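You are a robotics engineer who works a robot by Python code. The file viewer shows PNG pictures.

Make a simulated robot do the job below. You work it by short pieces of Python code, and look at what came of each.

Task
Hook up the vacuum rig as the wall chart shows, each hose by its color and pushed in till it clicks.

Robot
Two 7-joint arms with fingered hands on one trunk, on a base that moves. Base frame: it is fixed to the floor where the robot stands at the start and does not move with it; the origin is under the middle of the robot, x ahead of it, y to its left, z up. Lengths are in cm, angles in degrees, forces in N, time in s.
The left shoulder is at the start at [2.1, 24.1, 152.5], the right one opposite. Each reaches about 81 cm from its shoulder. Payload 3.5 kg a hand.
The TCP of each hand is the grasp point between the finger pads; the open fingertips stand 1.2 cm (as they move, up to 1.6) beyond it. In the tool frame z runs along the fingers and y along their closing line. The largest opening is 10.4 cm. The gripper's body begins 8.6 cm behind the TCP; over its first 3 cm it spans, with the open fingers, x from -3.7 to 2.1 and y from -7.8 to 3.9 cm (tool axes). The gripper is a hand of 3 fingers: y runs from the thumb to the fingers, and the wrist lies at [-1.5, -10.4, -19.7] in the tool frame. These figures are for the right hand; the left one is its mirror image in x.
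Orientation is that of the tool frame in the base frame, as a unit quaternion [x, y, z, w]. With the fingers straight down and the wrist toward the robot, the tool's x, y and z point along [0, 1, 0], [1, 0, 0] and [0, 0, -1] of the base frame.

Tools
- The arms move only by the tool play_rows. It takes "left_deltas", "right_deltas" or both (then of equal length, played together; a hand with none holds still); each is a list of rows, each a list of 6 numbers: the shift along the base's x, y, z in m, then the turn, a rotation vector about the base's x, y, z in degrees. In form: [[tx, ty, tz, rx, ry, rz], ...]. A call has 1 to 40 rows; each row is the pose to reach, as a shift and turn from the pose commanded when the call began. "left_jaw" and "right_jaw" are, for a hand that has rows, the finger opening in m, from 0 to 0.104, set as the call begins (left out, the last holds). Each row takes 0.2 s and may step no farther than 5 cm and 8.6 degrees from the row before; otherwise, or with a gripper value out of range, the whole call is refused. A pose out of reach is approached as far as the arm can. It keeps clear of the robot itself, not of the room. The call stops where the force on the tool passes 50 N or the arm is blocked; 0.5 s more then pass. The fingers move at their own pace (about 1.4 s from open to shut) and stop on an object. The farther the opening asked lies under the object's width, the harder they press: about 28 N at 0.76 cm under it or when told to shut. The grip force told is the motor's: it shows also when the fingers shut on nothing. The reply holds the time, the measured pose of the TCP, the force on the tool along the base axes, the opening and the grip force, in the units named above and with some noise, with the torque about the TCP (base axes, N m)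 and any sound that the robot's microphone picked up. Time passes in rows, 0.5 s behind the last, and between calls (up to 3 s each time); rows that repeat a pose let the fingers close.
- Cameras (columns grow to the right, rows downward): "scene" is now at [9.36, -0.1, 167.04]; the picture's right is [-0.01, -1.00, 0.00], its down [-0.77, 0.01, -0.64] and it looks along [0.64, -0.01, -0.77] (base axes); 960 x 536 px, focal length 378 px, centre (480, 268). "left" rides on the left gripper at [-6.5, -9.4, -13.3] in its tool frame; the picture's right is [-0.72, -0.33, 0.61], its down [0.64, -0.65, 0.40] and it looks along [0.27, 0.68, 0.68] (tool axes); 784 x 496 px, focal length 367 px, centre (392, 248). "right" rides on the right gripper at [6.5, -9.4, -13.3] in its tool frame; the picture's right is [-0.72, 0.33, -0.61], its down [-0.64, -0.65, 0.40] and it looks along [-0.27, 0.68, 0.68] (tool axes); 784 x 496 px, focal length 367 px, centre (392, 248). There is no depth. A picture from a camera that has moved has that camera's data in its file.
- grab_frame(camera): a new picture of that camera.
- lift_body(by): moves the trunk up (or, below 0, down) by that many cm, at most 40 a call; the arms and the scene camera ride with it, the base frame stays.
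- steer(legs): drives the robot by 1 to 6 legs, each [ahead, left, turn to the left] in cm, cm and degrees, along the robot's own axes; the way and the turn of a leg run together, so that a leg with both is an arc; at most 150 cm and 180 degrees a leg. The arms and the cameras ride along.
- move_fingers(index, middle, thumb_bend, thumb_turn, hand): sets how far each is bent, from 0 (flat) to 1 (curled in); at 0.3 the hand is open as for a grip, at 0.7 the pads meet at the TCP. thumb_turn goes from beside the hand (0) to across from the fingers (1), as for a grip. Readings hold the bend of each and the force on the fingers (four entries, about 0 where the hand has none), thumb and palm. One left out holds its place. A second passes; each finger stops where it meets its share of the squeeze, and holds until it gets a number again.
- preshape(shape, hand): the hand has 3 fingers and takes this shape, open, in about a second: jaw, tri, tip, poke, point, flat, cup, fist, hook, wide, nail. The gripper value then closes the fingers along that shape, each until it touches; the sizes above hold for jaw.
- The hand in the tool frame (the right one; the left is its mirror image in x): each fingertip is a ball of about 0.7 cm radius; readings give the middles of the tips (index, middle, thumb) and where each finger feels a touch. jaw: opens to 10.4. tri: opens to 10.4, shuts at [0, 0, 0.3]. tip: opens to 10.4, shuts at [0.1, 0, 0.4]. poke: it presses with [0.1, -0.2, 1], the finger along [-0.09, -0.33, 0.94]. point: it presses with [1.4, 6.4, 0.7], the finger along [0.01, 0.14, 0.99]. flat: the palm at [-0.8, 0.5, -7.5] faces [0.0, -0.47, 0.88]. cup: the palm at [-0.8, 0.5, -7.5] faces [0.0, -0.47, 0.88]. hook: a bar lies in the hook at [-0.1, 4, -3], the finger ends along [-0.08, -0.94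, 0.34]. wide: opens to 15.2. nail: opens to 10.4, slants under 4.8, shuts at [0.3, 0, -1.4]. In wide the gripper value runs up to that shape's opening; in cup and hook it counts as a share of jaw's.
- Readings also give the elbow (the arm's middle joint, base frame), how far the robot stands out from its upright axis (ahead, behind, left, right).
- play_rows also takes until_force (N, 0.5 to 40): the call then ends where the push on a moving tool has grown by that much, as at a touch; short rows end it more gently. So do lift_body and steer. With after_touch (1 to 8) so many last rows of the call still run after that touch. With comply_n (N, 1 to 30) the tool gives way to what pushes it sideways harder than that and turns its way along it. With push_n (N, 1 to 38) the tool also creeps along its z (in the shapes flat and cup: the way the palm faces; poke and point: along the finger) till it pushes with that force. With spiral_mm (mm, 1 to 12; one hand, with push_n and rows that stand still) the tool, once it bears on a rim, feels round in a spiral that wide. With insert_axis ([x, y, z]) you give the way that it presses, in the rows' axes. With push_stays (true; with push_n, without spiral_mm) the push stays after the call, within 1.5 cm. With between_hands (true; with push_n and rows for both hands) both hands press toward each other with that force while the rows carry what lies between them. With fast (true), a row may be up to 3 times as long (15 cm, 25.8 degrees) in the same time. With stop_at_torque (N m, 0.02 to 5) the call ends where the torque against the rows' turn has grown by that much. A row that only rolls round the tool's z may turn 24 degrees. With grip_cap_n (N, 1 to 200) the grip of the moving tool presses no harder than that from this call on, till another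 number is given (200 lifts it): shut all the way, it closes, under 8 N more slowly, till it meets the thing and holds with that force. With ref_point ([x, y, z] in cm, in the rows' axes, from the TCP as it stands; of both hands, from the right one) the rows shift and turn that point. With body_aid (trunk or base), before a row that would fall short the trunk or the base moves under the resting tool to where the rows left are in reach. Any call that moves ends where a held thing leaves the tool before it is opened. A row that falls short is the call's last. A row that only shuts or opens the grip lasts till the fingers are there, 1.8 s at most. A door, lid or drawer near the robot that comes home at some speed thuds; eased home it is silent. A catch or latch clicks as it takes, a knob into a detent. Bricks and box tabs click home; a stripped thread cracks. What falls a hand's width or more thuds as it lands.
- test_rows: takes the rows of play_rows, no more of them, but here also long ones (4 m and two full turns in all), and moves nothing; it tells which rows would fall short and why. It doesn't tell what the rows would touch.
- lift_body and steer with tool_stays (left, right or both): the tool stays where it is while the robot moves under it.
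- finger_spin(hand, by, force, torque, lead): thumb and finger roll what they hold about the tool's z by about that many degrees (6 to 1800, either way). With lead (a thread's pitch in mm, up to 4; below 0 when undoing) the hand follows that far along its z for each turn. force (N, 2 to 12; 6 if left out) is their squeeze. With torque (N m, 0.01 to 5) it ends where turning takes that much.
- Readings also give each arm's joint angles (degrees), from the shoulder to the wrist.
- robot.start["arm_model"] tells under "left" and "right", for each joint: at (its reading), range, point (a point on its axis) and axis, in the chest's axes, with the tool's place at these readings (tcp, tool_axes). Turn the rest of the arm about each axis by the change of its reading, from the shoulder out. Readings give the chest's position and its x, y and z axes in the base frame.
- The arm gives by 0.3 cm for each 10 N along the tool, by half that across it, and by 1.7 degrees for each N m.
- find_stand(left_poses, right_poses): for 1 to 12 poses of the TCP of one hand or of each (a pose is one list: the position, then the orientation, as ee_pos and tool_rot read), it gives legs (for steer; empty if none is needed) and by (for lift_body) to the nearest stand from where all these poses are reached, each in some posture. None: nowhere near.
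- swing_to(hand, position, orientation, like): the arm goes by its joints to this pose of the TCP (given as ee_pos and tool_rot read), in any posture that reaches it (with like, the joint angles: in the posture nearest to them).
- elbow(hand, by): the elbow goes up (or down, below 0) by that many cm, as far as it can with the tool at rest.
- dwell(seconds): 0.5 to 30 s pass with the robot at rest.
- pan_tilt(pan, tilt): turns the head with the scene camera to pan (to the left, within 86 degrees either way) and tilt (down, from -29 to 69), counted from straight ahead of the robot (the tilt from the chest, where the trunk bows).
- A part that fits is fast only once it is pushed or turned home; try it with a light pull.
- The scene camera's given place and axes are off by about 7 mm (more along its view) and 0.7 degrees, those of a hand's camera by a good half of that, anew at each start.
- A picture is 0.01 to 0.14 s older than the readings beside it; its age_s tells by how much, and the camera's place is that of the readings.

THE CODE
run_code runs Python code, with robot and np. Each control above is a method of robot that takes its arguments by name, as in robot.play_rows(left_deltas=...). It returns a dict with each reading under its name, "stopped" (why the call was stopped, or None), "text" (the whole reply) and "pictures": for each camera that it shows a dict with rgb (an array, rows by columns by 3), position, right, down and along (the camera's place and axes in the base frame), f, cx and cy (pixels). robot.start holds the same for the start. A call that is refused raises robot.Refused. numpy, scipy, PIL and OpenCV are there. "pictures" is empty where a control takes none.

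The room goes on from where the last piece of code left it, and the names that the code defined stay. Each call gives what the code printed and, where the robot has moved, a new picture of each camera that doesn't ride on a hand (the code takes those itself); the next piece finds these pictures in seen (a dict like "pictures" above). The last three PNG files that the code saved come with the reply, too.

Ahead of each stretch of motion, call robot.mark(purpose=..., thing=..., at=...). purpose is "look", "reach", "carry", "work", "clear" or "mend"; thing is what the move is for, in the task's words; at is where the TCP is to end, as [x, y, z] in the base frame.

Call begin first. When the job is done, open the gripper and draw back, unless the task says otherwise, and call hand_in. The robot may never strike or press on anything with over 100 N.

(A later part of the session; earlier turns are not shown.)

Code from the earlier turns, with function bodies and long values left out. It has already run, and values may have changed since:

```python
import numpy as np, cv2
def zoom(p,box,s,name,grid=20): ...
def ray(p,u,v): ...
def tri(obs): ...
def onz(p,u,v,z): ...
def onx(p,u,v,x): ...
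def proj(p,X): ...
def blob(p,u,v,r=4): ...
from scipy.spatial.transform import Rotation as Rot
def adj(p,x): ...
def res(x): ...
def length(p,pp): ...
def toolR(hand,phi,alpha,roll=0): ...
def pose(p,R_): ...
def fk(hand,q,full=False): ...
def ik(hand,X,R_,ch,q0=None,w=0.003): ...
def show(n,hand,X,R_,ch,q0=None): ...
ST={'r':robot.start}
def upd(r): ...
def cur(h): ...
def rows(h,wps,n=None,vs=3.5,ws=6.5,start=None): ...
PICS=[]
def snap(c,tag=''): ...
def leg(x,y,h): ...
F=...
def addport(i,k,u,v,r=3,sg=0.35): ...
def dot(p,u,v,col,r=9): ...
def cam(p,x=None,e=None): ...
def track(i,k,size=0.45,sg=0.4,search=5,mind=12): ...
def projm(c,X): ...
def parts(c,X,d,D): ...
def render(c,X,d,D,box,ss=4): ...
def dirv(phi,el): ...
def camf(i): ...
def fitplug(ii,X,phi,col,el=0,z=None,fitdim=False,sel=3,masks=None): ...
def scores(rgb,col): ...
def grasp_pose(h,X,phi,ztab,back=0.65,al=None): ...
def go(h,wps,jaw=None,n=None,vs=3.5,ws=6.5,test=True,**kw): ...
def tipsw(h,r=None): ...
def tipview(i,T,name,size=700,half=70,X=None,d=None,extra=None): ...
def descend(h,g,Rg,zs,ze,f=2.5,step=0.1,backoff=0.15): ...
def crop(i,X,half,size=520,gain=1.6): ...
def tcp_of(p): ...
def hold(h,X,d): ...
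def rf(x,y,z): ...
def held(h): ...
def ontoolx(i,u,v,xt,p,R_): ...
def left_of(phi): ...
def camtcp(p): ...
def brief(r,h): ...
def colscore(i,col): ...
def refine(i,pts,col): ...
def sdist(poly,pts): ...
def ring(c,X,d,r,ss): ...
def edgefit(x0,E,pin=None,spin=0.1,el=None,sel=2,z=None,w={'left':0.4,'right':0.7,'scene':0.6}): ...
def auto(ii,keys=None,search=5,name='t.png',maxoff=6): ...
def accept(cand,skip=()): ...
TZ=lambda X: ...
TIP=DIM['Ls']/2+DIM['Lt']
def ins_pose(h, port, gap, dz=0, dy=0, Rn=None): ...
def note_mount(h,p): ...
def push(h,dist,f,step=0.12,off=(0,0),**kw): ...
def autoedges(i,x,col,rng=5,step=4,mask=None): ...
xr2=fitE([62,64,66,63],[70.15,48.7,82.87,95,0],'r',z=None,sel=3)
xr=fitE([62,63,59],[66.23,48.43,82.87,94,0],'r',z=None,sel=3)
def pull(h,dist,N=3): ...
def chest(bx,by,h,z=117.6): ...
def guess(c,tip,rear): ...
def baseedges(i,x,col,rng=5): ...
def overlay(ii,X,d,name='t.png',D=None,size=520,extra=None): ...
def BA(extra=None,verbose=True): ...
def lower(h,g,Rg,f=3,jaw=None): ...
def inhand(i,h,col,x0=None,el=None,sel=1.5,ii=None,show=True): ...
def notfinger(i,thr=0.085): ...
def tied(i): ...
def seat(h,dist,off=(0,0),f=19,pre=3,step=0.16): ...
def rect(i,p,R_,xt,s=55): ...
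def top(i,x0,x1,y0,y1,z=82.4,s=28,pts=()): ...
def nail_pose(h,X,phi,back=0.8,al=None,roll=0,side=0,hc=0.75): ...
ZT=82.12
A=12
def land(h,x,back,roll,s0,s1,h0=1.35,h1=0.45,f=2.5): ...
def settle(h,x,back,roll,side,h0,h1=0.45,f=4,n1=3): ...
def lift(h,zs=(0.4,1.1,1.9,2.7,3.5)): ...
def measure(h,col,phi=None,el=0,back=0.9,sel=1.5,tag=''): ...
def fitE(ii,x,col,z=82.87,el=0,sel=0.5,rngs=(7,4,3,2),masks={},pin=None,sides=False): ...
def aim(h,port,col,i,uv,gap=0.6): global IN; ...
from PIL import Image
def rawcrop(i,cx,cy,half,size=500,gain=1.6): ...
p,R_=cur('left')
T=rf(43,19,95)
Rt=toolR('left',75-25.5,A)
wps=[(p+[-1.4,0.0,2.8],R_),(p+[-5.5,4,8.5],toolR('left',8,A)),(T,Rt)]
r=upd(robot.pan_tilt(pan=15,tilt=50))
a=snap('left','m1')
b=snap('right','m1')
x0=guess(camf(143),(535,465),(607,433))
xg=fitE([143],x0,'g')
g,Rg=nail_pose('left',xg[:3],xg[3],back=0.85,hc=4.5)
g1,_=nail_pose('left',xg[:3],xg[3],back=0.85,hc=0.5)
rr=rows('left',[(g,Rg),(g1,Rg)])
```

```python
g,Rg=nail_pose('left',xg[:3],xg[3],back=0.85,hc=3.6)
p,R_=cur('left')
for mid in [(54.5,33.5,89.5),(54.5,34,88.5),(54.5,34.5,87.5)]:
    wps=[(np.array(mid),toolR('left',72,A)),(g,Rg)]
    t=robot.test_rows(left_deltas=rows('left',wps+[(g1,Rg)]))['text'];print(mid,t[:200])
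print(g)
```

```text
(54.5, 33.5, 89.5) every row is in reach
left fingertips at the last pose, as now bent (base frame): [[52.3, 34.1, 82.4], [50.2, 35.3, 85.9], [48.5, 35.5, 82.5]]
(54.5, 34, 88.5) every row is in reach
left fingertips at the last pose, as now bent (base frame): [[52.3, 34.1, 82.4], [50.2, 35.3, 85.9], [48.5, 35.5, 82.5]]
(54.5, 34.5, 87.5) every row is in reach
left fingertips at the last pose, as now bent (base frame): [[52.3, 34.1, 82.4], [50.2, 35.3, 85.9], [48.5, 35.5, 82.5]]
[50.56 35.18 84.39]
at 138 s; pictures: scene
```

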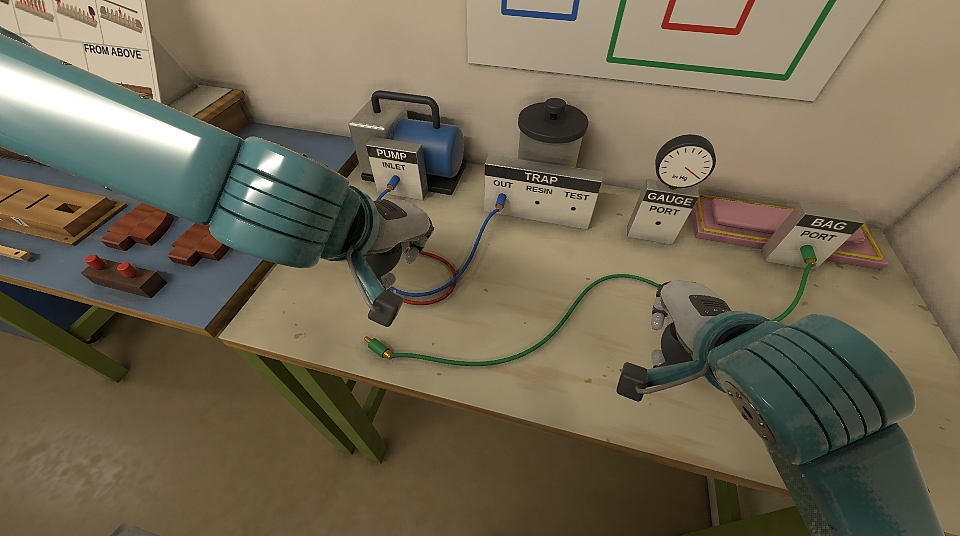

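```python
robot.mark(purpose='reach',thing='second plug of the green hose',at=[float(v) for v in g1])
r=go('left',[(np.array((54.3,33.5,89.3)),toolR('left',72,A)),(g,Rg)])
a=snap('left','m2');i=len(PICS)-1;j=tied(i)
xg=fitE([j],xg,'g',masks={j:notfinger(j)},sides=True)
overlay([j],xg[:3],dirv(xg[3],0),'o.png',size=700)
print(tipsw('left'))
```

```text
t 140.0 stopped None
   left ee_pos [50.58, 35.26, 84.3]
   left tool_rot [0.819, 0.565, 0.086, -0.059]
   left ft_force [0.6, 0.2, -0.2]
   left moment [0.02, -0.01, 0.02]
   left grip_width 2.61
   left grasp_force 0.1
   left finger forces [0.0, 0.0, 0.1, 0.1, 0.1, 0.1]
   left fingertips [[-0.15, 1.98, -1.4], [0.85, -0.43, -4.67], [-0.24, -2.05, -1.46]]
   left joint angles [97.0, 59.9, -125.3, 143.0, 17.3, -70.0, 78.6]
   left elbow [36.79, 62.22, 115.03]
   robot x, y, heading: [12.67, 12.93, 0.5]
   chest position: [18.31, 12.9, 117.59]
camera minus tied (tool) [-0.04 -0.03 -0.09] [-0.03 -0.01 -0.04]
fit [50.5  35.49 82.89 68.57  0.01] sd [0.04 0.03 0.05 1.08 0.5 ] chi2 2.8 31 [(146, 'sleeve', 19), (146, 'base', 7)]
[[52.28 34.15 85.64]
 [50.13 35.29 89.04]
 [48.47 35.49 85.68]]
at 140 s; pictures: scene, o.png
```

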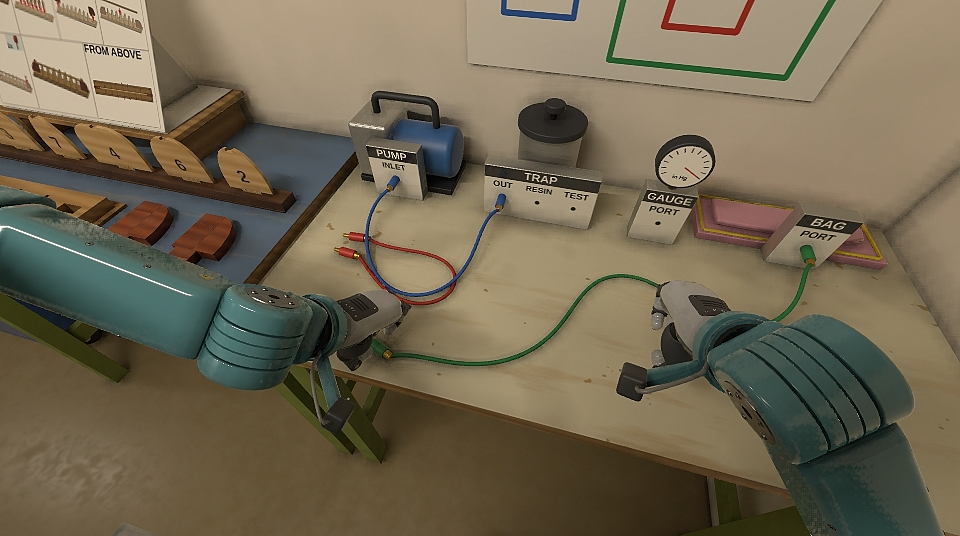

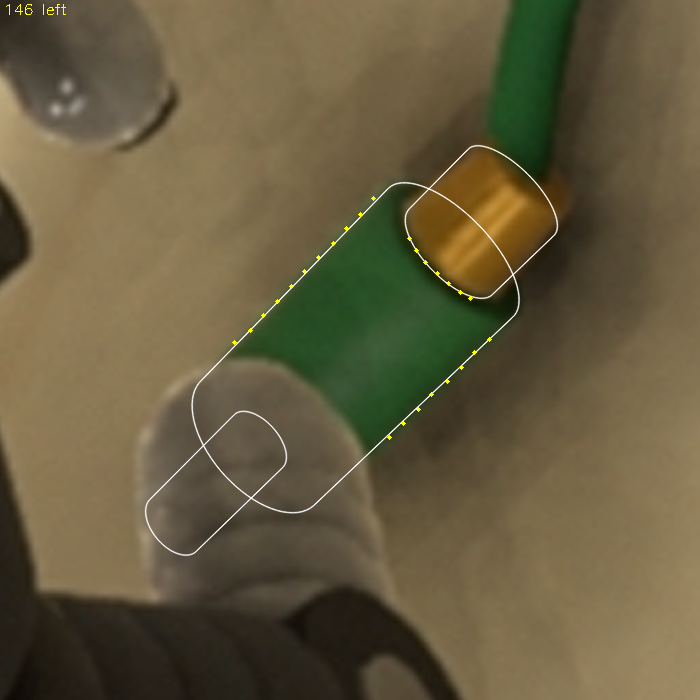

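```python
xg=np.array([50.54,35.48,82.87,68.8,0]);xred_pic=snap('scene','m2s');ired=len(PICS)-1
r=land('left',xg,0.88,0,0,0)
print(r['left_touch'] if 'left_touch' in r else None)
a=snap('left','m3');j=tied(len(PICS)-1)
x=fitE([j],xg,'g',masks={j:notfinger(j)},sides=True)
overlay([j],x[:3],dirv(x[3],0),'o.png',size=700)
T=tipsw('left');m=(T[0]+T[2])/2;v=x[:3]-m;print('behind',v@dirv(x[3],0),'side',v@dirv(x[3]+90,0),'h',m[2]-ZT)
```

```text
t 143.2 stopped stopped in row 13 (left hand): the force on the tool changed by as much as was asked; the commanded pose now lies on the row's line, as far along as the tool got
   left ee_pos [50.58, 35.06, 81.47]
   left tool_rot [0.822, 0.561, 0.086, -0.058]
   left ft_force [-0.2, 0.3, 1.6]
   left moment [-0.02, -0.04, -0.01]
   left grip_width 2.6
   left grasp_force 0.1
   left finger forces [1.8, 0.0, 0.0, 0.0, 0.0, 0.0]
   left fingertips [[-0.15, 1.98, -1.4], [0.85, -0.43, -4.67], [-0.24, -2.05, -1.46]]
   left touch [[-0.6, 1.6, -0.69], None, None]
   left joint angles [89.2, 59.0, -122.9, 139.4, 12.0, -68.9, 78.6]
   left elbow [37.1, 61.62, 112.5]
   robot x, y, heading: [12.67, 12.93, 0.5]
   chest position: [18.31, 12.9, 117.5]
   stopped in row 13 (left hand): the force on the tool changed by as much as was asked; the commanded pose now lies on the row's line, as far along as the tool got
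tip heights [0.69 0.73]
[[-0.6, 1.6, -0.69], None, None]
camera minus tied (tool) [-0.09  0.02 -0.09] [-0.03  0.03 -0.03]
fit [50.53 35.49 82.88 69.55 -0.14] sd [0.06 0.03 0.05 0.8  0.47] chi2 3.9 32 [(149, 'sleeve', 20), (149, 'base', 7)]
behind 0.8713407515028878 side 0.15709511354805583 h 0.7090095039279163
at 143 s; pictures: scene, o.png
```

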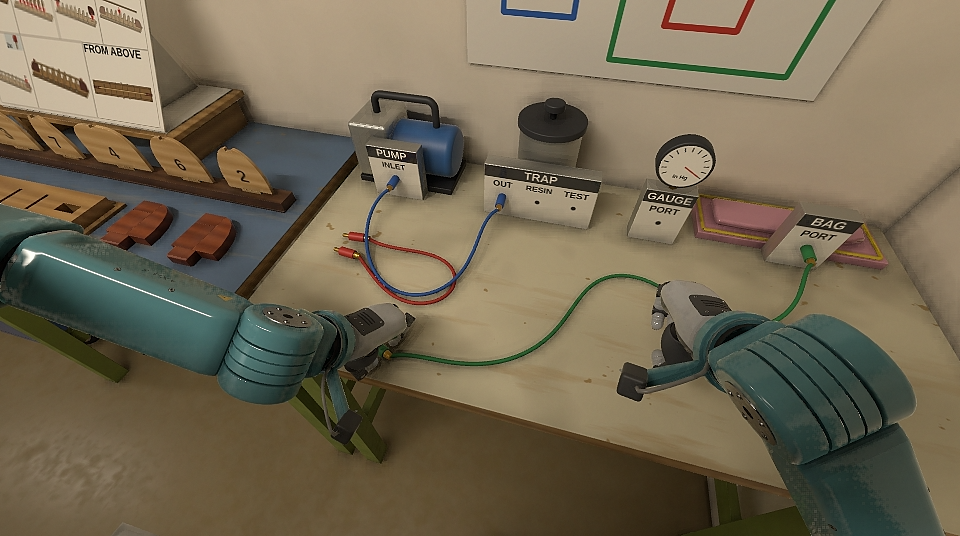

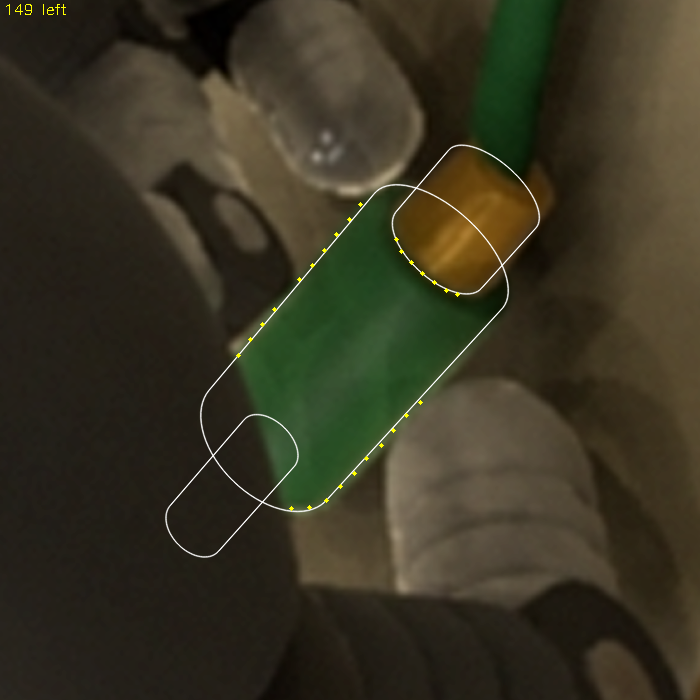

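```python
r=upd(robot.play_rows(left_deltas=[[0,0,0,0,0,0]]*4,left_jaw=0.0,grip_cap_n=5,push_n=2,insert_axis=[0,0,-1]));brief(r,'left')
print('tip heights',tipsw('left')[[0,2],2]-ZT)
x,IN,j=measure('left','g',phi=69)
```

```text
t 145.2 stopped None
   left ee_pos [50.6, 35.06, 81.46]
   left tool_rot [0.821, 0.561, 0.086, -0.058]
   left ft_force [0.4, 1.1, 2.8]
   left moment [-0.05, -0.04, 0.01]
   left grip_width 1.14
   left grasp_force 5.1
   left finger forces [7.8, 0.0, 0.0, 0.0, 5.8, 0.0]
   left fingertips [[-0.39, 1.31, -1.38], [0.8, -0.34, -5.62], [-0.29, -1.46, -1.49]]
   left touch [[-0.4, 0.93, -1.21], None, [-0.37, -0.92, -1.46]]
   left joint angles [89.1, 59.0, -122.9, 139.4, 11.9, -68.9, 78.6]
   left elbow [36.79, 61.83, 112.65]
   robot x, y, heading: [12.67, 12.93, 0.5]
   chest position: [18.32, 12.9, 117.5]
tip heights [0.61 0.74]
camera minus tied (tool) [-0.08  0.   -0.07] [-0.06 -0.01 -0.07]
fit [50.69 35.54 82.7  70.7   0.37] sd [0.07 0.04 0.06 0.99 0.98] chi2 3.4 27 [(151, 'sleeve', 16), (151, 'base', 4)]
pin off axis (tool) [-0.   -0.05 -0.  ] pin behind middle 1.14
in hand (array([ 0.73, -0.09, -1.11]), array([ 0.98, -0.04,  0.2 ]))
at 145 s; pictures: scene, o.png
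```

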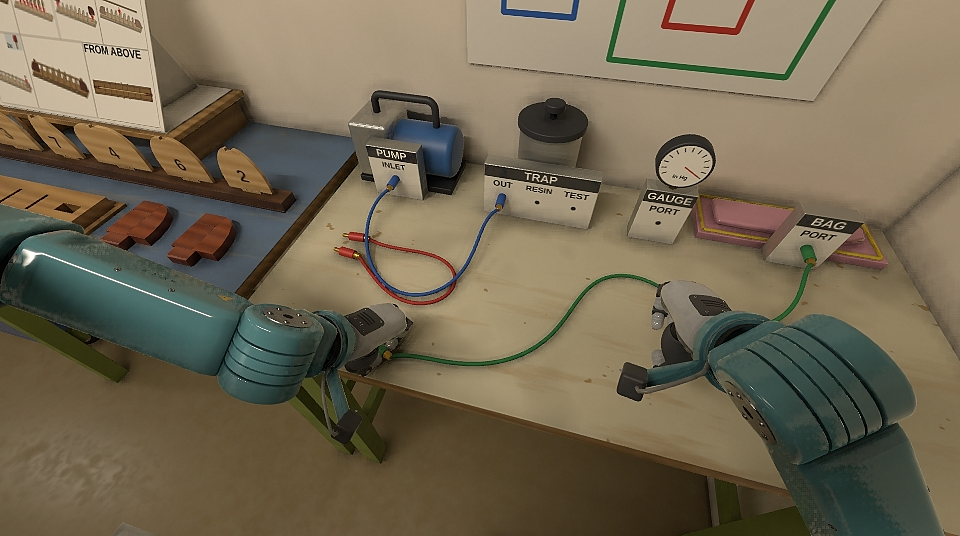

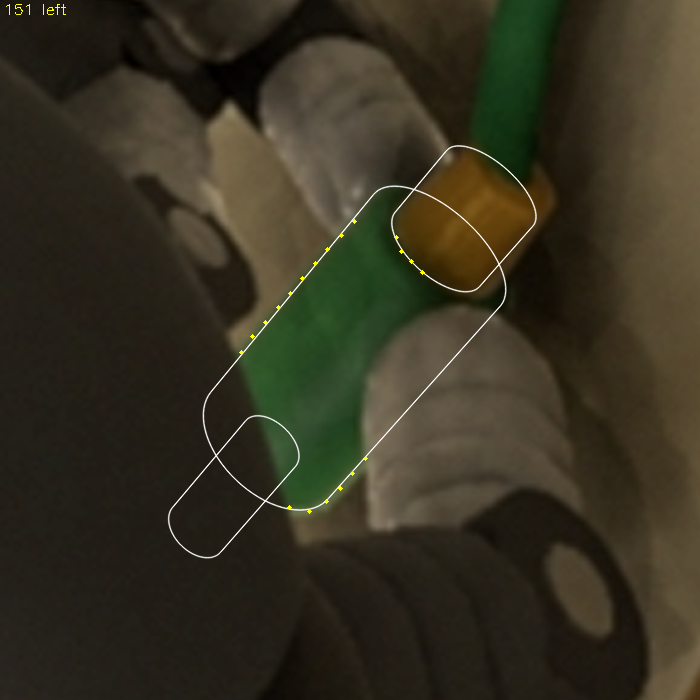

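```python
robot.mark(purpose='carry',thing='second plug of the green hose to TRAP RESIN',at=[73.5,18.8,85.5])
r=lift('left',zs=(0.4,1.1,1.9,2.6,3.0))
x,IN,j=measure('left','g',phi=70,sel=4)
```

```text
t 146.8 stopped None
   left ee_pos [50.53, 35.15, 84.41]
   left tool_rot [0.822, 0.561, 0.086, -0.059]
   left ft_force [0.1, 0.8, -0.3]
   left moment [-0.01, 0.0, 0.04]
   left grip_width 1.17
   left grasp_force 2.8
   left finger forces [3.3, 0.0, 0.0, 0.0, 3.4, 0.1]
   left fingertips [[-0.31, 1.19, -1.27], [0.75, -0.29, -5.5], [-0.33, -1.44, -1.64]]
   left touch [[-0.33, 0.71, -1.46], None, [-0.26, -0.84, -1.52]]
   left joint angles [93.1, 61.2, -120.6, 143.3, 17.8, -70.7, 75.6]
   left elbow [36.2, 62.45, 113.71]
   robot x, y, heading: [12.67, 12.93, 0.5]
   chest position: [18.33, 12.9, 117.5]
camera minus tied (tool) [-0.03 -0.03 -0.06] [-0.07 -0.03 -0.1 ]
fit [50.45 35.58 85.73 72.17  0.91] sd [0.11 0.1  0.08 2.98 3.46] chi2 2.6 21 [(153, 'sleeve', 14)]
pin off axis (tool) [-0.02 -0.11  0.09] pin behind middle 0.98
in hand (array([ 0.64, -0.23, -1.21]), array([ 0.98, -0.06,  0.19]))
at 147 s; pictures: scene, o.png
```

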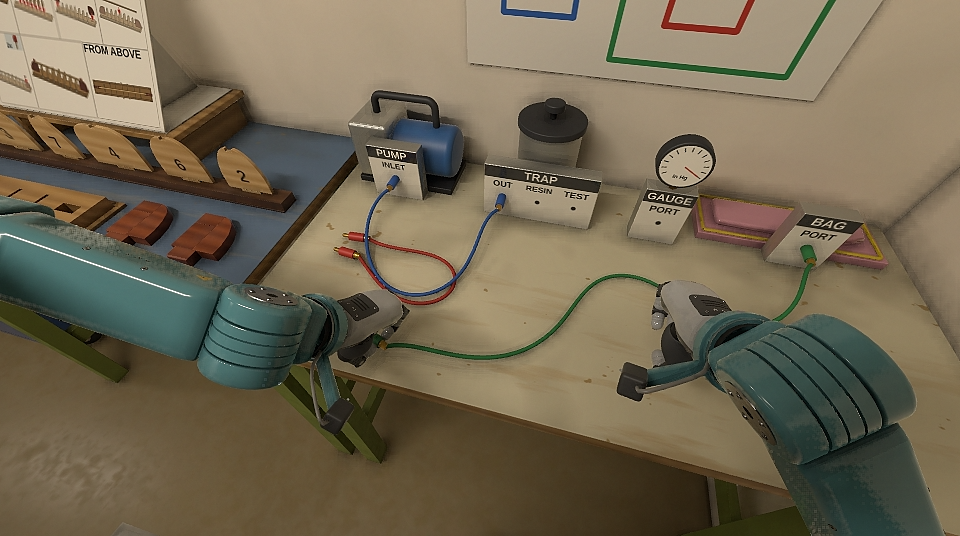

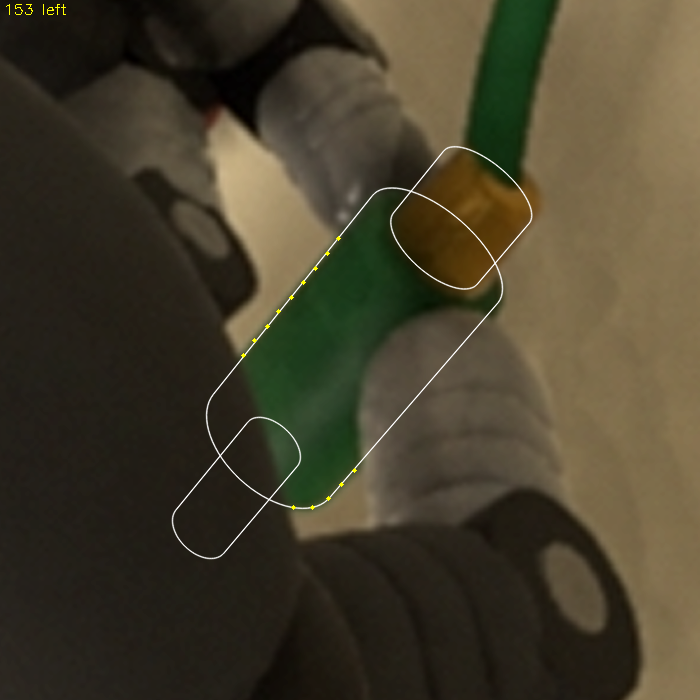

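```python
S3=(20.5,8,-8)
gs,Rs=ins_pose('left','RESIN',7.5,dz=1.0);print(gs,Rs.as_quat())
c8,s8=np.cos(np.radians(S3[2])),np.sin(np.radians(S3[2]));d_=gs[:2]-S3[:2];loc=np.array([c8*d_[0]+s8*d_[1],-s8*d_[0]+c8*d_[1]]);print(loc)
bh=ST['r']['robot x, y, heading'][2]
T=rf(loc[0],loc[1],gs[2]+0.5);Rt=Rot.from_euler('z',bh-S3[2],degrees=True)*Rs;print(T)
p,R_=cur('left')
wps=[(np.array([55.5,33.2,86.8]),toolR('left',50,A)),(T,Rt)]
r=go('left',wps,jaw=0.0,grip_cap_n=9)
assert r['stopped'] is None and r['left_grip_width']>0.8
r=upd(robot.steer(legs=[leg(*S3)]));brief(r,'left')
a=snap('left','m5');i=len(PICS)-1;s=snap('scene','m5');b=snap('right','m5');print(i)
Image.fromarray(np.hstack([a['rgb'],b['rgb']])).save('o.png')
print(proj(camf(i),F['RESIN']))
```

```text
[72.9  18.6  86.28] [ 0.99 -0.03  0.1   0.  ]
[50.41 17.79]
[62.92 31.16 86.78]
t 150.1 stopped None
   left ee_pos [63.06, 31.08, 86.67]
   left tool_rot [0.994, 0.045, 0.098, -0.005]
   left ft_force [0.1, 0.7, 0.2]
   left moment [0.0, -0.01, -0.02]
   left grip_width 1.03
   left grasp_force 4.2
   left finger forces [5.0, 0.0, 0.0, 0.1, 5.1, 0.0]
   left fingertips [[-0.31, 1.19, -1.27], [0.75, -0.29, -5.5], [-0.15, -1.42, -1.52]]
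   left touch [[-0.27, 0.7, -1.43], None, [-0.21, -0.91, -1.55]]
   left joint angles [101.6, 51.3, -114.2, 101.3, 110.5, -33.6, -54.4]
   left elbow [40.76, 59.09, 117.08]
   robot x, y, heading: [12.67, 12.93, 0.5]
   chest position: [18.34, 12.88, 117.34]
t 151.5 stopped None
   left ee_pos [73.06, 18.46, 86.64]
   left tool_rot [0.995, -0.029, 0.098, 0.003]
   left ft_force [0.0, 1.1, -0.5]
   left moment [0.0, 0.01, 0.03]
   left grip_width 1.03
   left grasp_force 3.6
   left finger forces [5.0, 0.1, 0.0, 0.1, 5.0, 0.1]
   left fingertips [[-0.31, 1.19, -1.27], [0.75, -0.29, -5.5], [-0.15, -1.42, -1.52]]
   left touch [[-0.26, 0.7, -1.38], None, [-0.16, -0.93, -1.45]]
   left joint angles [101.7, 51.3, -114.2, 101.4, 110.4, -33.5, -54.3]
   left elbow [55.12, 49.47, 116.7]
   robot x, y, heading: [20.79, 8.1, -8.1]
   chest position: [26.16, 7.28, 117.38]
154
[302.37 458.2 ]
at 151 s; pictures: scene, o.png
```

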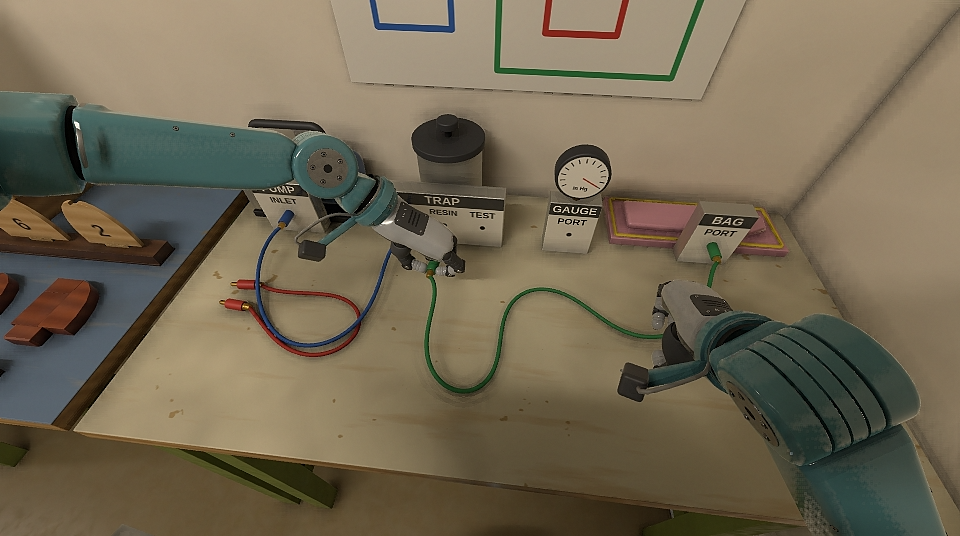

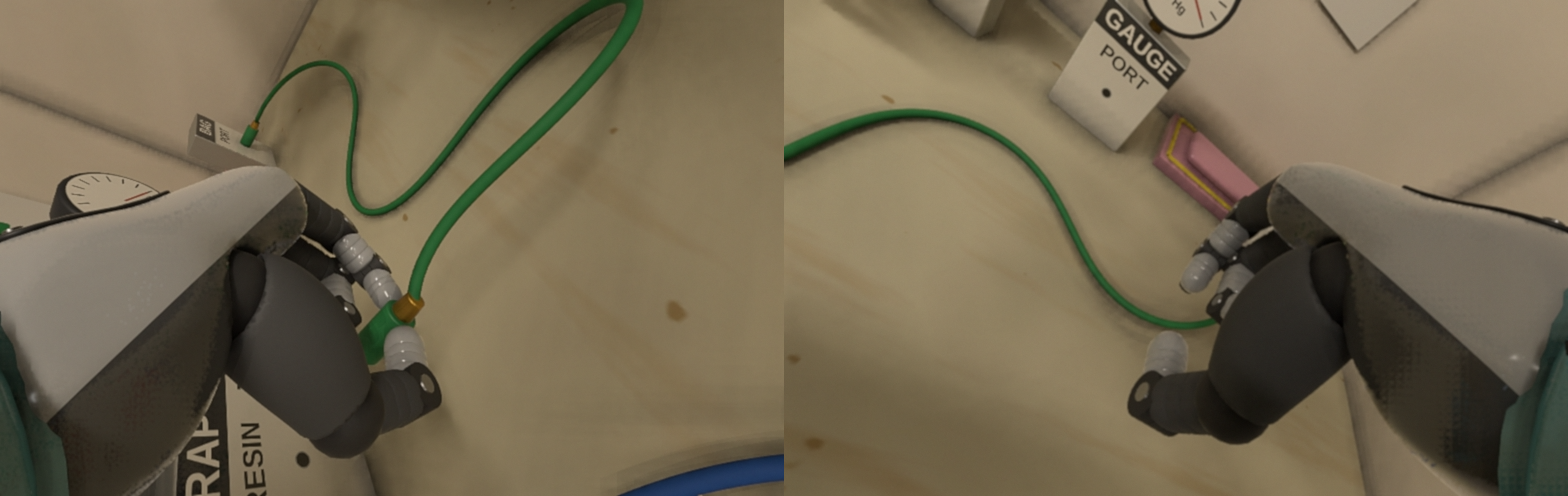

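```python
def dark(i,u,v,rad=13):
    g_=PICS[i]['rgb'].astype(float).mean(2);y0,x0_=int(v)-rad,int(u)-rad;w=g_[y0:y0+2*rad+1,x0_:x0_+2*rad+1]
    lo=np.percentile(w,3);bg=np.median(np.r_[w[0],w[-1],w[:,0],w[:,-1]]);m=np.clip((bg-w)/(bg-lo),0,1);m[m<0.25]=0
    yy,xx=np.mgrid[:w.shape[0],:w.shape[1]];return x0_+(m*xx).sum()/m.sum(),y0+(m*yy).sum()/m.sum()
uv=dark(154,302,459);print(uv)
IN=(np.array([0.64,-0.18,-1.2]),np.array([0.98,-0.03,0.195]))
j=tied(154);x,I=inhand(j,'left','g',sel=3);print(x,I)
print('port seen',onx(camf(j),*uv,F['RESIN'][0]),onx(camf(154),*uv,F['RESIN'][0]),F['RESIN'])
```

```text
(np.float64(302.5755833807627), np.float64(459.20714285714286))
camera minus tied (tool) [-0.1  -0.03 -0.04] [-0.04 -0.02  0.  ]
fit [73.48 18.64 87.9  -4.8  -0.79] sd [0.07 0.06 0.07 0.95 1.21] chi2 2.8 28 [(157, 'sleeve', 14), (157, 'base', 7)]
pin off axis (tool) [-0.01 -0.11  0.08] pin behind middle 0.89
[73.48 18.64 87.9  -4.8  -0.79] (array([ 0.65, -0.2 , -1.15]), array([0.98, 0.03, 0.21]))
port seen [83.54 18.96 86.6 ] [83.54 18.92 86.6 ] [83.54 18.87 86.6 ]
at 151 s; pictures: o.png
```

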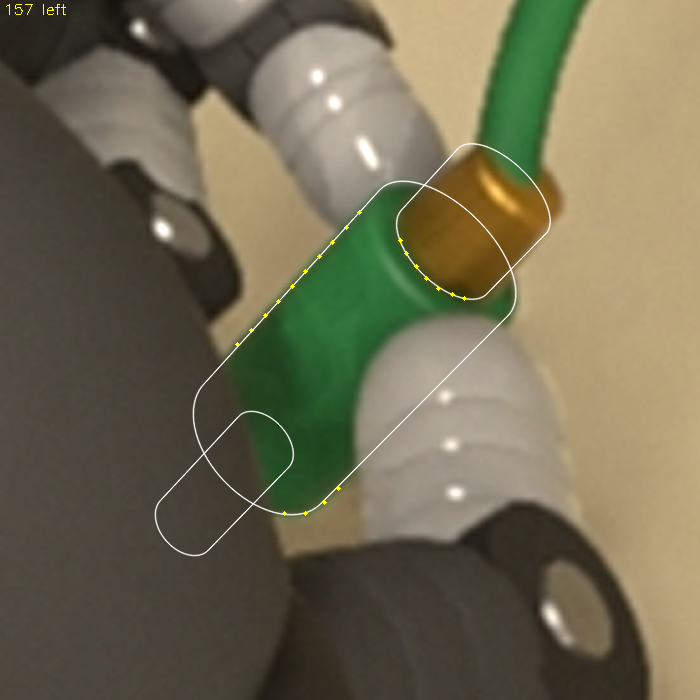

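```python
IN=(np.array([0.65,-0.19,-1.16]),np.array([0.978,0.02,0.205]))
g,Rg=ins_pose('left','RESIN',0.6,dy=0.06,dz=0.0);g2,_=ins_pose('left','RESIN',3.0,dy=0.06,dz=0.1);print(g)
robot.mark(purpose='carry',thing='second plug of the green hose to TRAP RESIN',at=[float(v) for v in g])
r=go('left',[(g2,Rg),(g,Rg)],vs=1.6,until_force=4)
a=snap('left','m6');i=len(PICS)-1;s=snap('scene','m6');j=tied(i);x,I=inhand(j,'left','g',sel=3);d=dirv(*x[3:5]);print(I,'tip',x[:3]+d*TIP)
X,d=held('left');print('held tip',X+d/np.linalg.norm(d)*TIP,'cmd-cur',g-cur('left')[0])
w=np.hstack([crop(i,F['RESIN']-np.array([2,0,0]),70,size=600),crop(i+1,F['RESIN']-np.array([2,0,0]),25,size=600)]);Image.fromarray(w).save('p.png')
```

```text
[79.81 18.71 85.33]
t 154.7 stopped None
   left ee_pos [79.63, 18.55, 85.33]
   left tool_rot [0.995, 0.009, 0.103, 0.0]
   left ft_force [0.0, -0.3, -0.3]
   left moment [-0.02, 0.03, 0.0]
   left grip_width 1.03
   left grasp_force 3.9
   left finger forces [5.0, 0.0, 0.1, 0.0, 5.0, 0.1]
   left fingertips [[-0.31, 1.19, -1.27], [0.75, -0.29, -5.5], [-0.15, -1.42, -1.52]]
   left touch [[-0.33, 0.7, -1.36], None, [-0.23, -0.95, -1.46]]
   left joint angles [95.1, 44.6, -107.5, 83.6, 116.3, -37.2, -61.9]
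   left elbow [57.26, 46.33, 114.7]
   robot x, y, heading: [20.83, 8.08, -8.1]
   chest position: [26.16, 7.29, 117.38]
camera minus tied (tool) [ 0.06  0.01 -0.13] [0.1  0.   0.07]
fit [80.04 18.74 86.57 -0.54 -0.13] sd [0.07 0.06 0.07 0.89 1.2 ] chi2 1.9 27 [(160, 'sleeve', 13), (160, 'base', 7)]
pin off axis (tool) [-0.01 -0.08  0.08] pin behind middle 0.97
(array([ 0.66, -0.18, -1.13]), array([0.98, 0.03, 0.21])) tip [82.78 18.72 86.57]
held tip [82.77 18.74 86.6 ] cmd-cur [ 0.18  0.16 -0.  ]
at 155 s; pictures: scene, o.png, p.png
```

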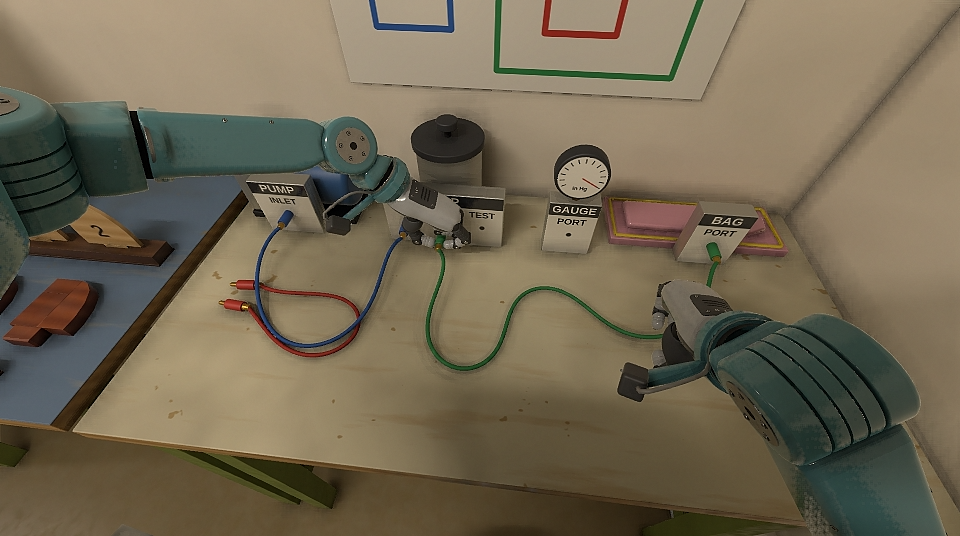

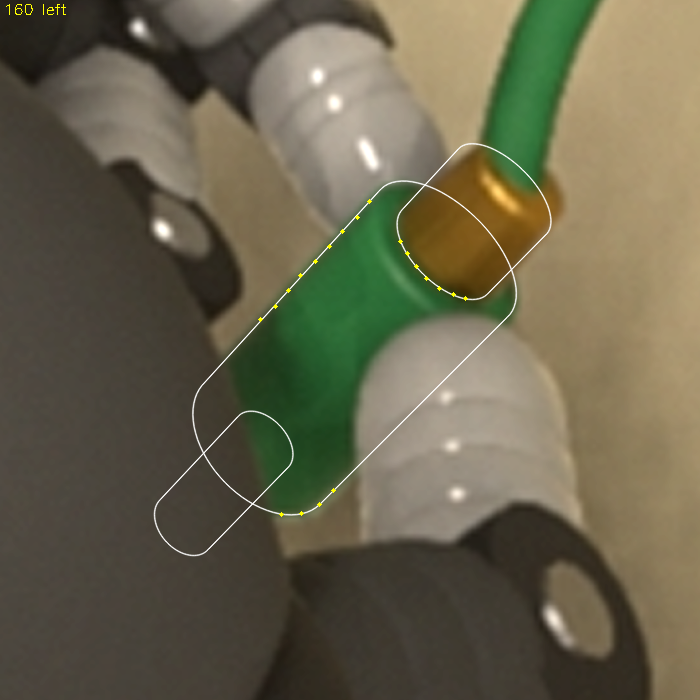

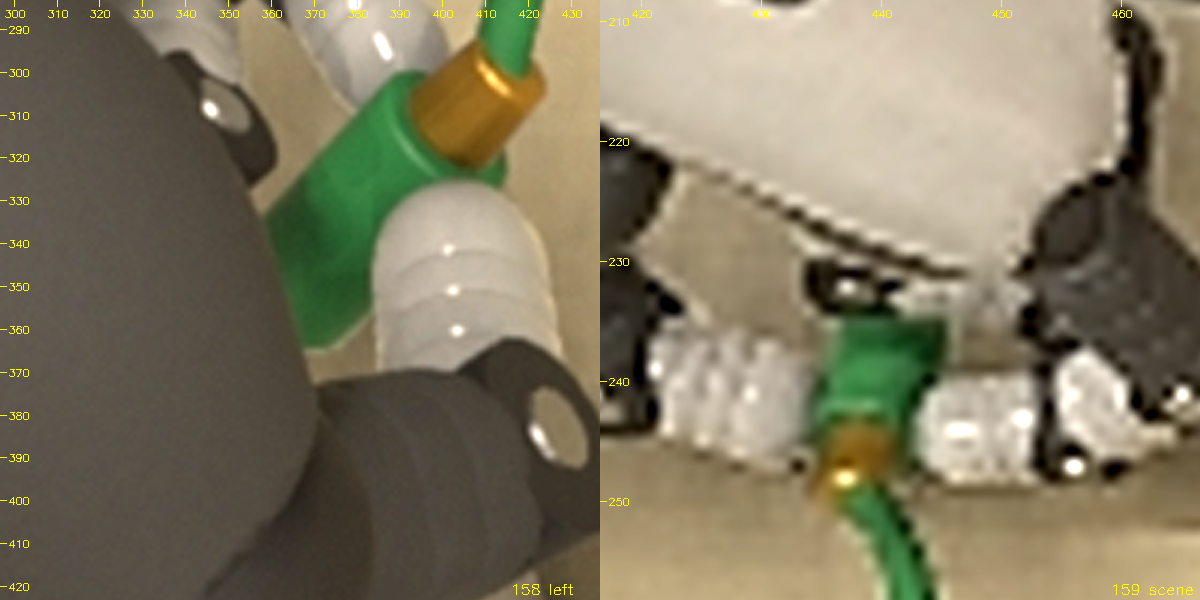

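```python
robot.mark(purpose='work',thing='push green plug into TRAP RESIN',at=[81.9,18.7,85.33])
r=push('left',2.0,3.0,step=0.15,off=(0.12,0.0))
a=snap('left','m7');i=len(PICS)-1;j=tied(i);x,I=inhand(j,'left','g',sel=3);d=dirv(*x[3:5]);print(I,'tip',x[:3]+d*TIP)
```

```text
t 157.2 stopped stopped in row 10 (left hand): the force on the tool changed by as much as was asked; the commanded pose now lies on the row's line, as far along as the tool got
   left ee_pos [80.9, 18.82, 85.29]
   left tool_rot [0.995, 0.009, 0.104, 0.0]
   left ft_force [-1.3, -0.7, 0.2]
   left moment [0.03, -0.03, -0.02]
   left grip_width 1.04
   left grasp_force 6.2
   left finger forces [6.4, 0.0, 0.1, 0.0, 5.9, 0.0]
   left fingertips [[-0.4, 1.17, -1.4], [0.86, -0.21, -5.74], [-0.27, -1.39, -1.48]]
   left touch [[-0.29, 0.66, -1.4], None, [-0.3, -0.89, -1.47]]
   left joint angles [95.1, 43.1, -107.4, 79.9, 119.3, -38.3, -65.3]
   left elbow [57.61, 45.72, 114.36]
   robot x, y, heading: [20.83, 8.08, -8.1]
   chest position: [26.16, 7.27, 117.35]
   stopped in row 10 (left hand): the force on the tool changed by as much as was asked; the commanded pose now lies on the row's line, as far along as the tool got
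camera minus tied (tool) [-0.11  0.03 -0.06] [0.17 0.01 0.11]
fit [81.26 18.99 86.55 -1.02 -0.3 ] sd [0.07 0.06 0.07 0.92 1.2 ] chi2 2.3 29 [(162, 'sleeve', 15), (162, 'base', 7)]
pin off axis (tool) [-0.01 -0.08  0.07] pin behind middle 0.94
(array([ 0.61, -0.16, -1.16]), array([0.98, 0.04, 0.21])) tip [83.99 18.94 86.54]
at 157 s; pictures: scene, o.png
```

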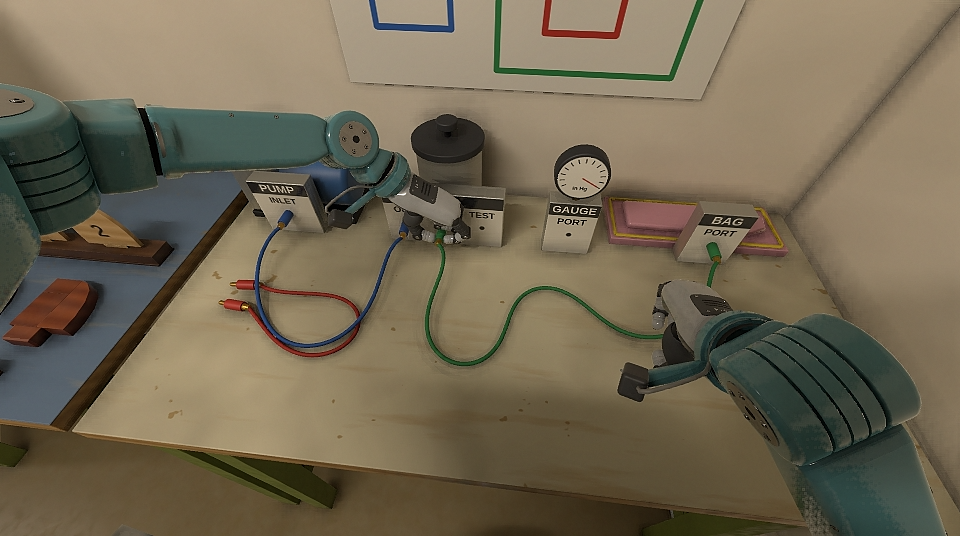

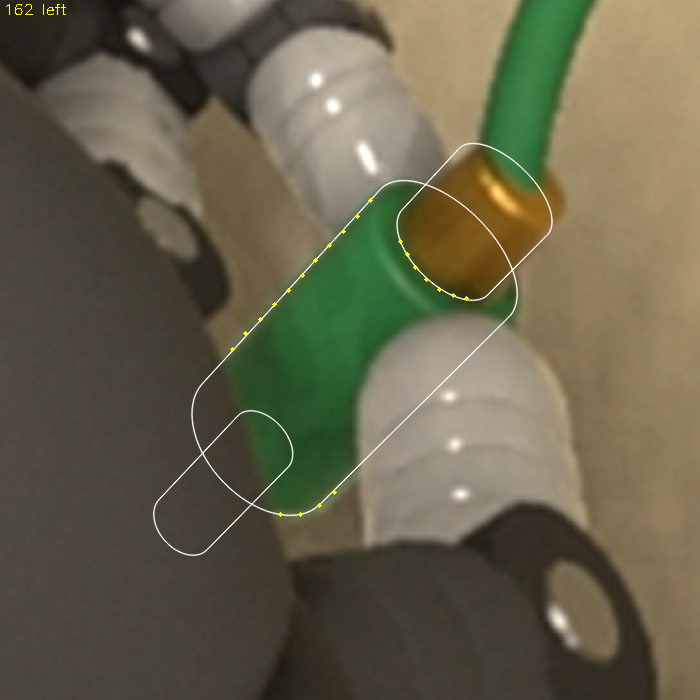

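```python
r=seat('left',2.0,off=(0.05,0.04),f=21)
a=snap('left','m8');i=len(PICS)-1;j=tied(i);x,I=inhand(j,'left','g',sel=3);d=dirv(*x[3:5]);print(I,'front',x[:3]+d*1.39)
```

```text
t 160.8 stopped None
   left ee_pos [82.19, 18.86, 85.24]
   left tool_rot [0.995, 0.006, 0.1, -0.002]
   left ft_force [-17.2, -2.4, -0.6]
   left moment [0.07, -0.22, 0.0]
   left grip_width 0.95
   left grasp_force 23.9
   left finger forces [23.5, 0.1, 0.0, 0.0, 20.5, 0.1]
   left fingertips [[-0.53, 1.03, -1.34], [0.88, -0.13, -5.89], [-0.38, -1.27, -1.61]]
   left touch [[-0.48, 0.73, -1.39], None, [-0.46, -0.75, -1.54]]
   left joint angles [93.3, 40.8, -104.9, 74.2, 121.1, -41.4, -68.9]
   left elbow [58.26, 44.55, 113.88]
   robot x, y, heading: [20.82, 8.08, -8.1]
   chest position: [26.05, 7.11, 117.35]
   heard: snap
camera minus tied (tool) [-0.13  0.15  0.12] [-0.09 -0.01 -0.04]
fit [82.33 18.92 86.5  -0.15 -1.22] sd [0.07 0.06 0.07 0.87 1.07] chi2 3.3 30 [(164, 'sleeve', 16), (164, 'base', 7)]
pin off axis (tool) [-0.01 -0.07  0.07] pin behind middle 0.90
(array([ 0.39, -0.07, -1.2 ]), array([0.98, 0.02, 0.22])) front [83.72 18.92 86.47]
at 161 s; pictures: scene, o.png
```

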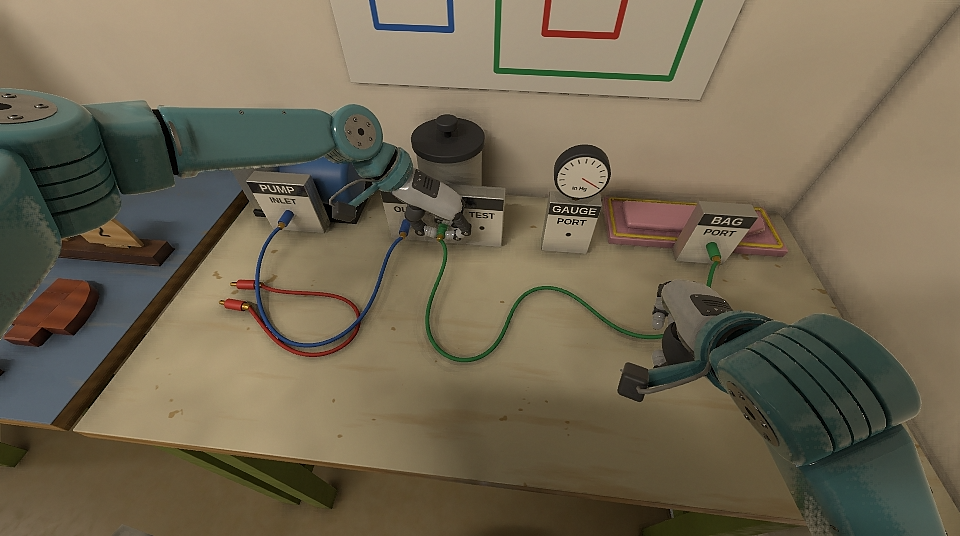

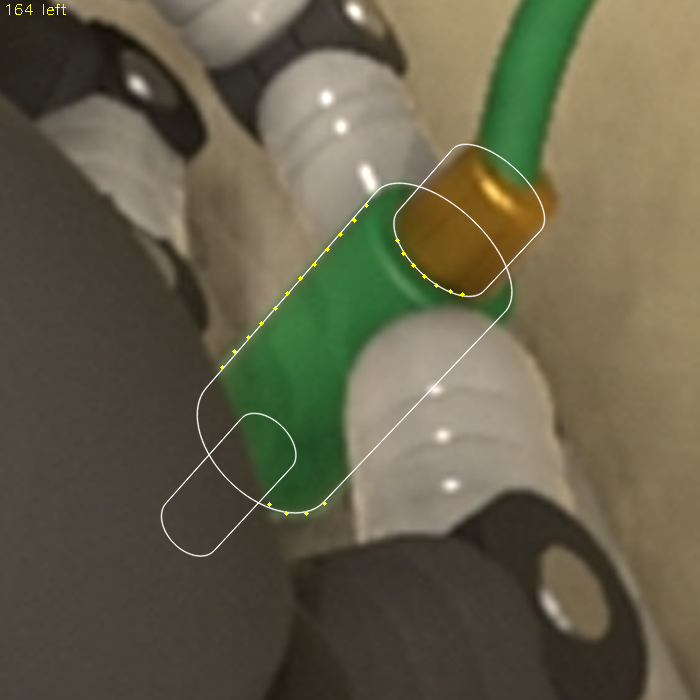

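```python
r=pull('left',1.35,N=4)
s=snap('scene','n0');i0=len(PICS)-1;print(i0)
for ii in (ired,155,i0):
    print(ii,'near',fitE([ii],xr,'r'),'far',fitE([ii],xr2,'r'))
Image.fromarray(np.hstack([top(ired,54,86,22,56,s=22),top(i0,54,86,22,56,s=22)])).save('o.png')
```

```text
pull [81.81, 18.8, 85.29] [3.5, -3.2, -3.8] [24.5, 0.1, 0.0, 0.0, 19.4, 0.0] None ['left_mean force: [4.59, -3.11, -3.97]', 'right_mean force: [0.42, -0.05, 0.1]']
165
fit [66.23 48.61 82.87 84.02 -0.  ] sd [0.09 0.09 0.05 3.99 0.5 ] chi2 1.1 24 [(147, 'sleeve', 12), (147, 'base', 7)]
fit [70.21 48.88 82.87 92.34 -0.03] sd [0.1  0.09 0.05 4.74 0.5 ] chi2 0.6 25 [(147, 'sleeve', 13), (147, 'base', 7)]
147 near [66.23 48.61 82.87 84.02 -0.  ] far [70.21 48.88 82.87 92.34 -0.03]
fit [66.28 48.66 82.87 85.34 -0.06] sd [0.07 0.08 0.05 3.   0.5 ] chi2 1.6 27 [(155, 'sleeve', 14), (155, 'base', 8)]
fit [70.23 48.87 82.87 91.33 -0.07] sd [0.08 0.09 0.05 3.57 0.5 ] chi2 1.6 26 [(155, 'sleeve', 14), (155, 'base', 7)]
155 near [66.28 48.66 82.87 85.34 -0.06] far [70.23 48.87 82.87 91.33 -0.07]
fit [66.2  48.64 82.87 83.51 -0.03] sd [0.07 0.08 0.05 3.04 0.5 ] chi2 1.1 26 [(165, 'sleeve', 14), (165, 'base', 7)]
fit [70.18 48.91 82.87 90.71 -0.06] sd [0.08 0.09 0.05 3.61 0.5 ] chi2 1.8 26 [(165, 'sleeve', 14), (165, 'base', 7)]
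165 near [66.2  48.64 82.87 83.51 -0.03] far [70.18 48.91 82.87 90.71 -0.06]
at 162 s; pictures: scene, o.png
```

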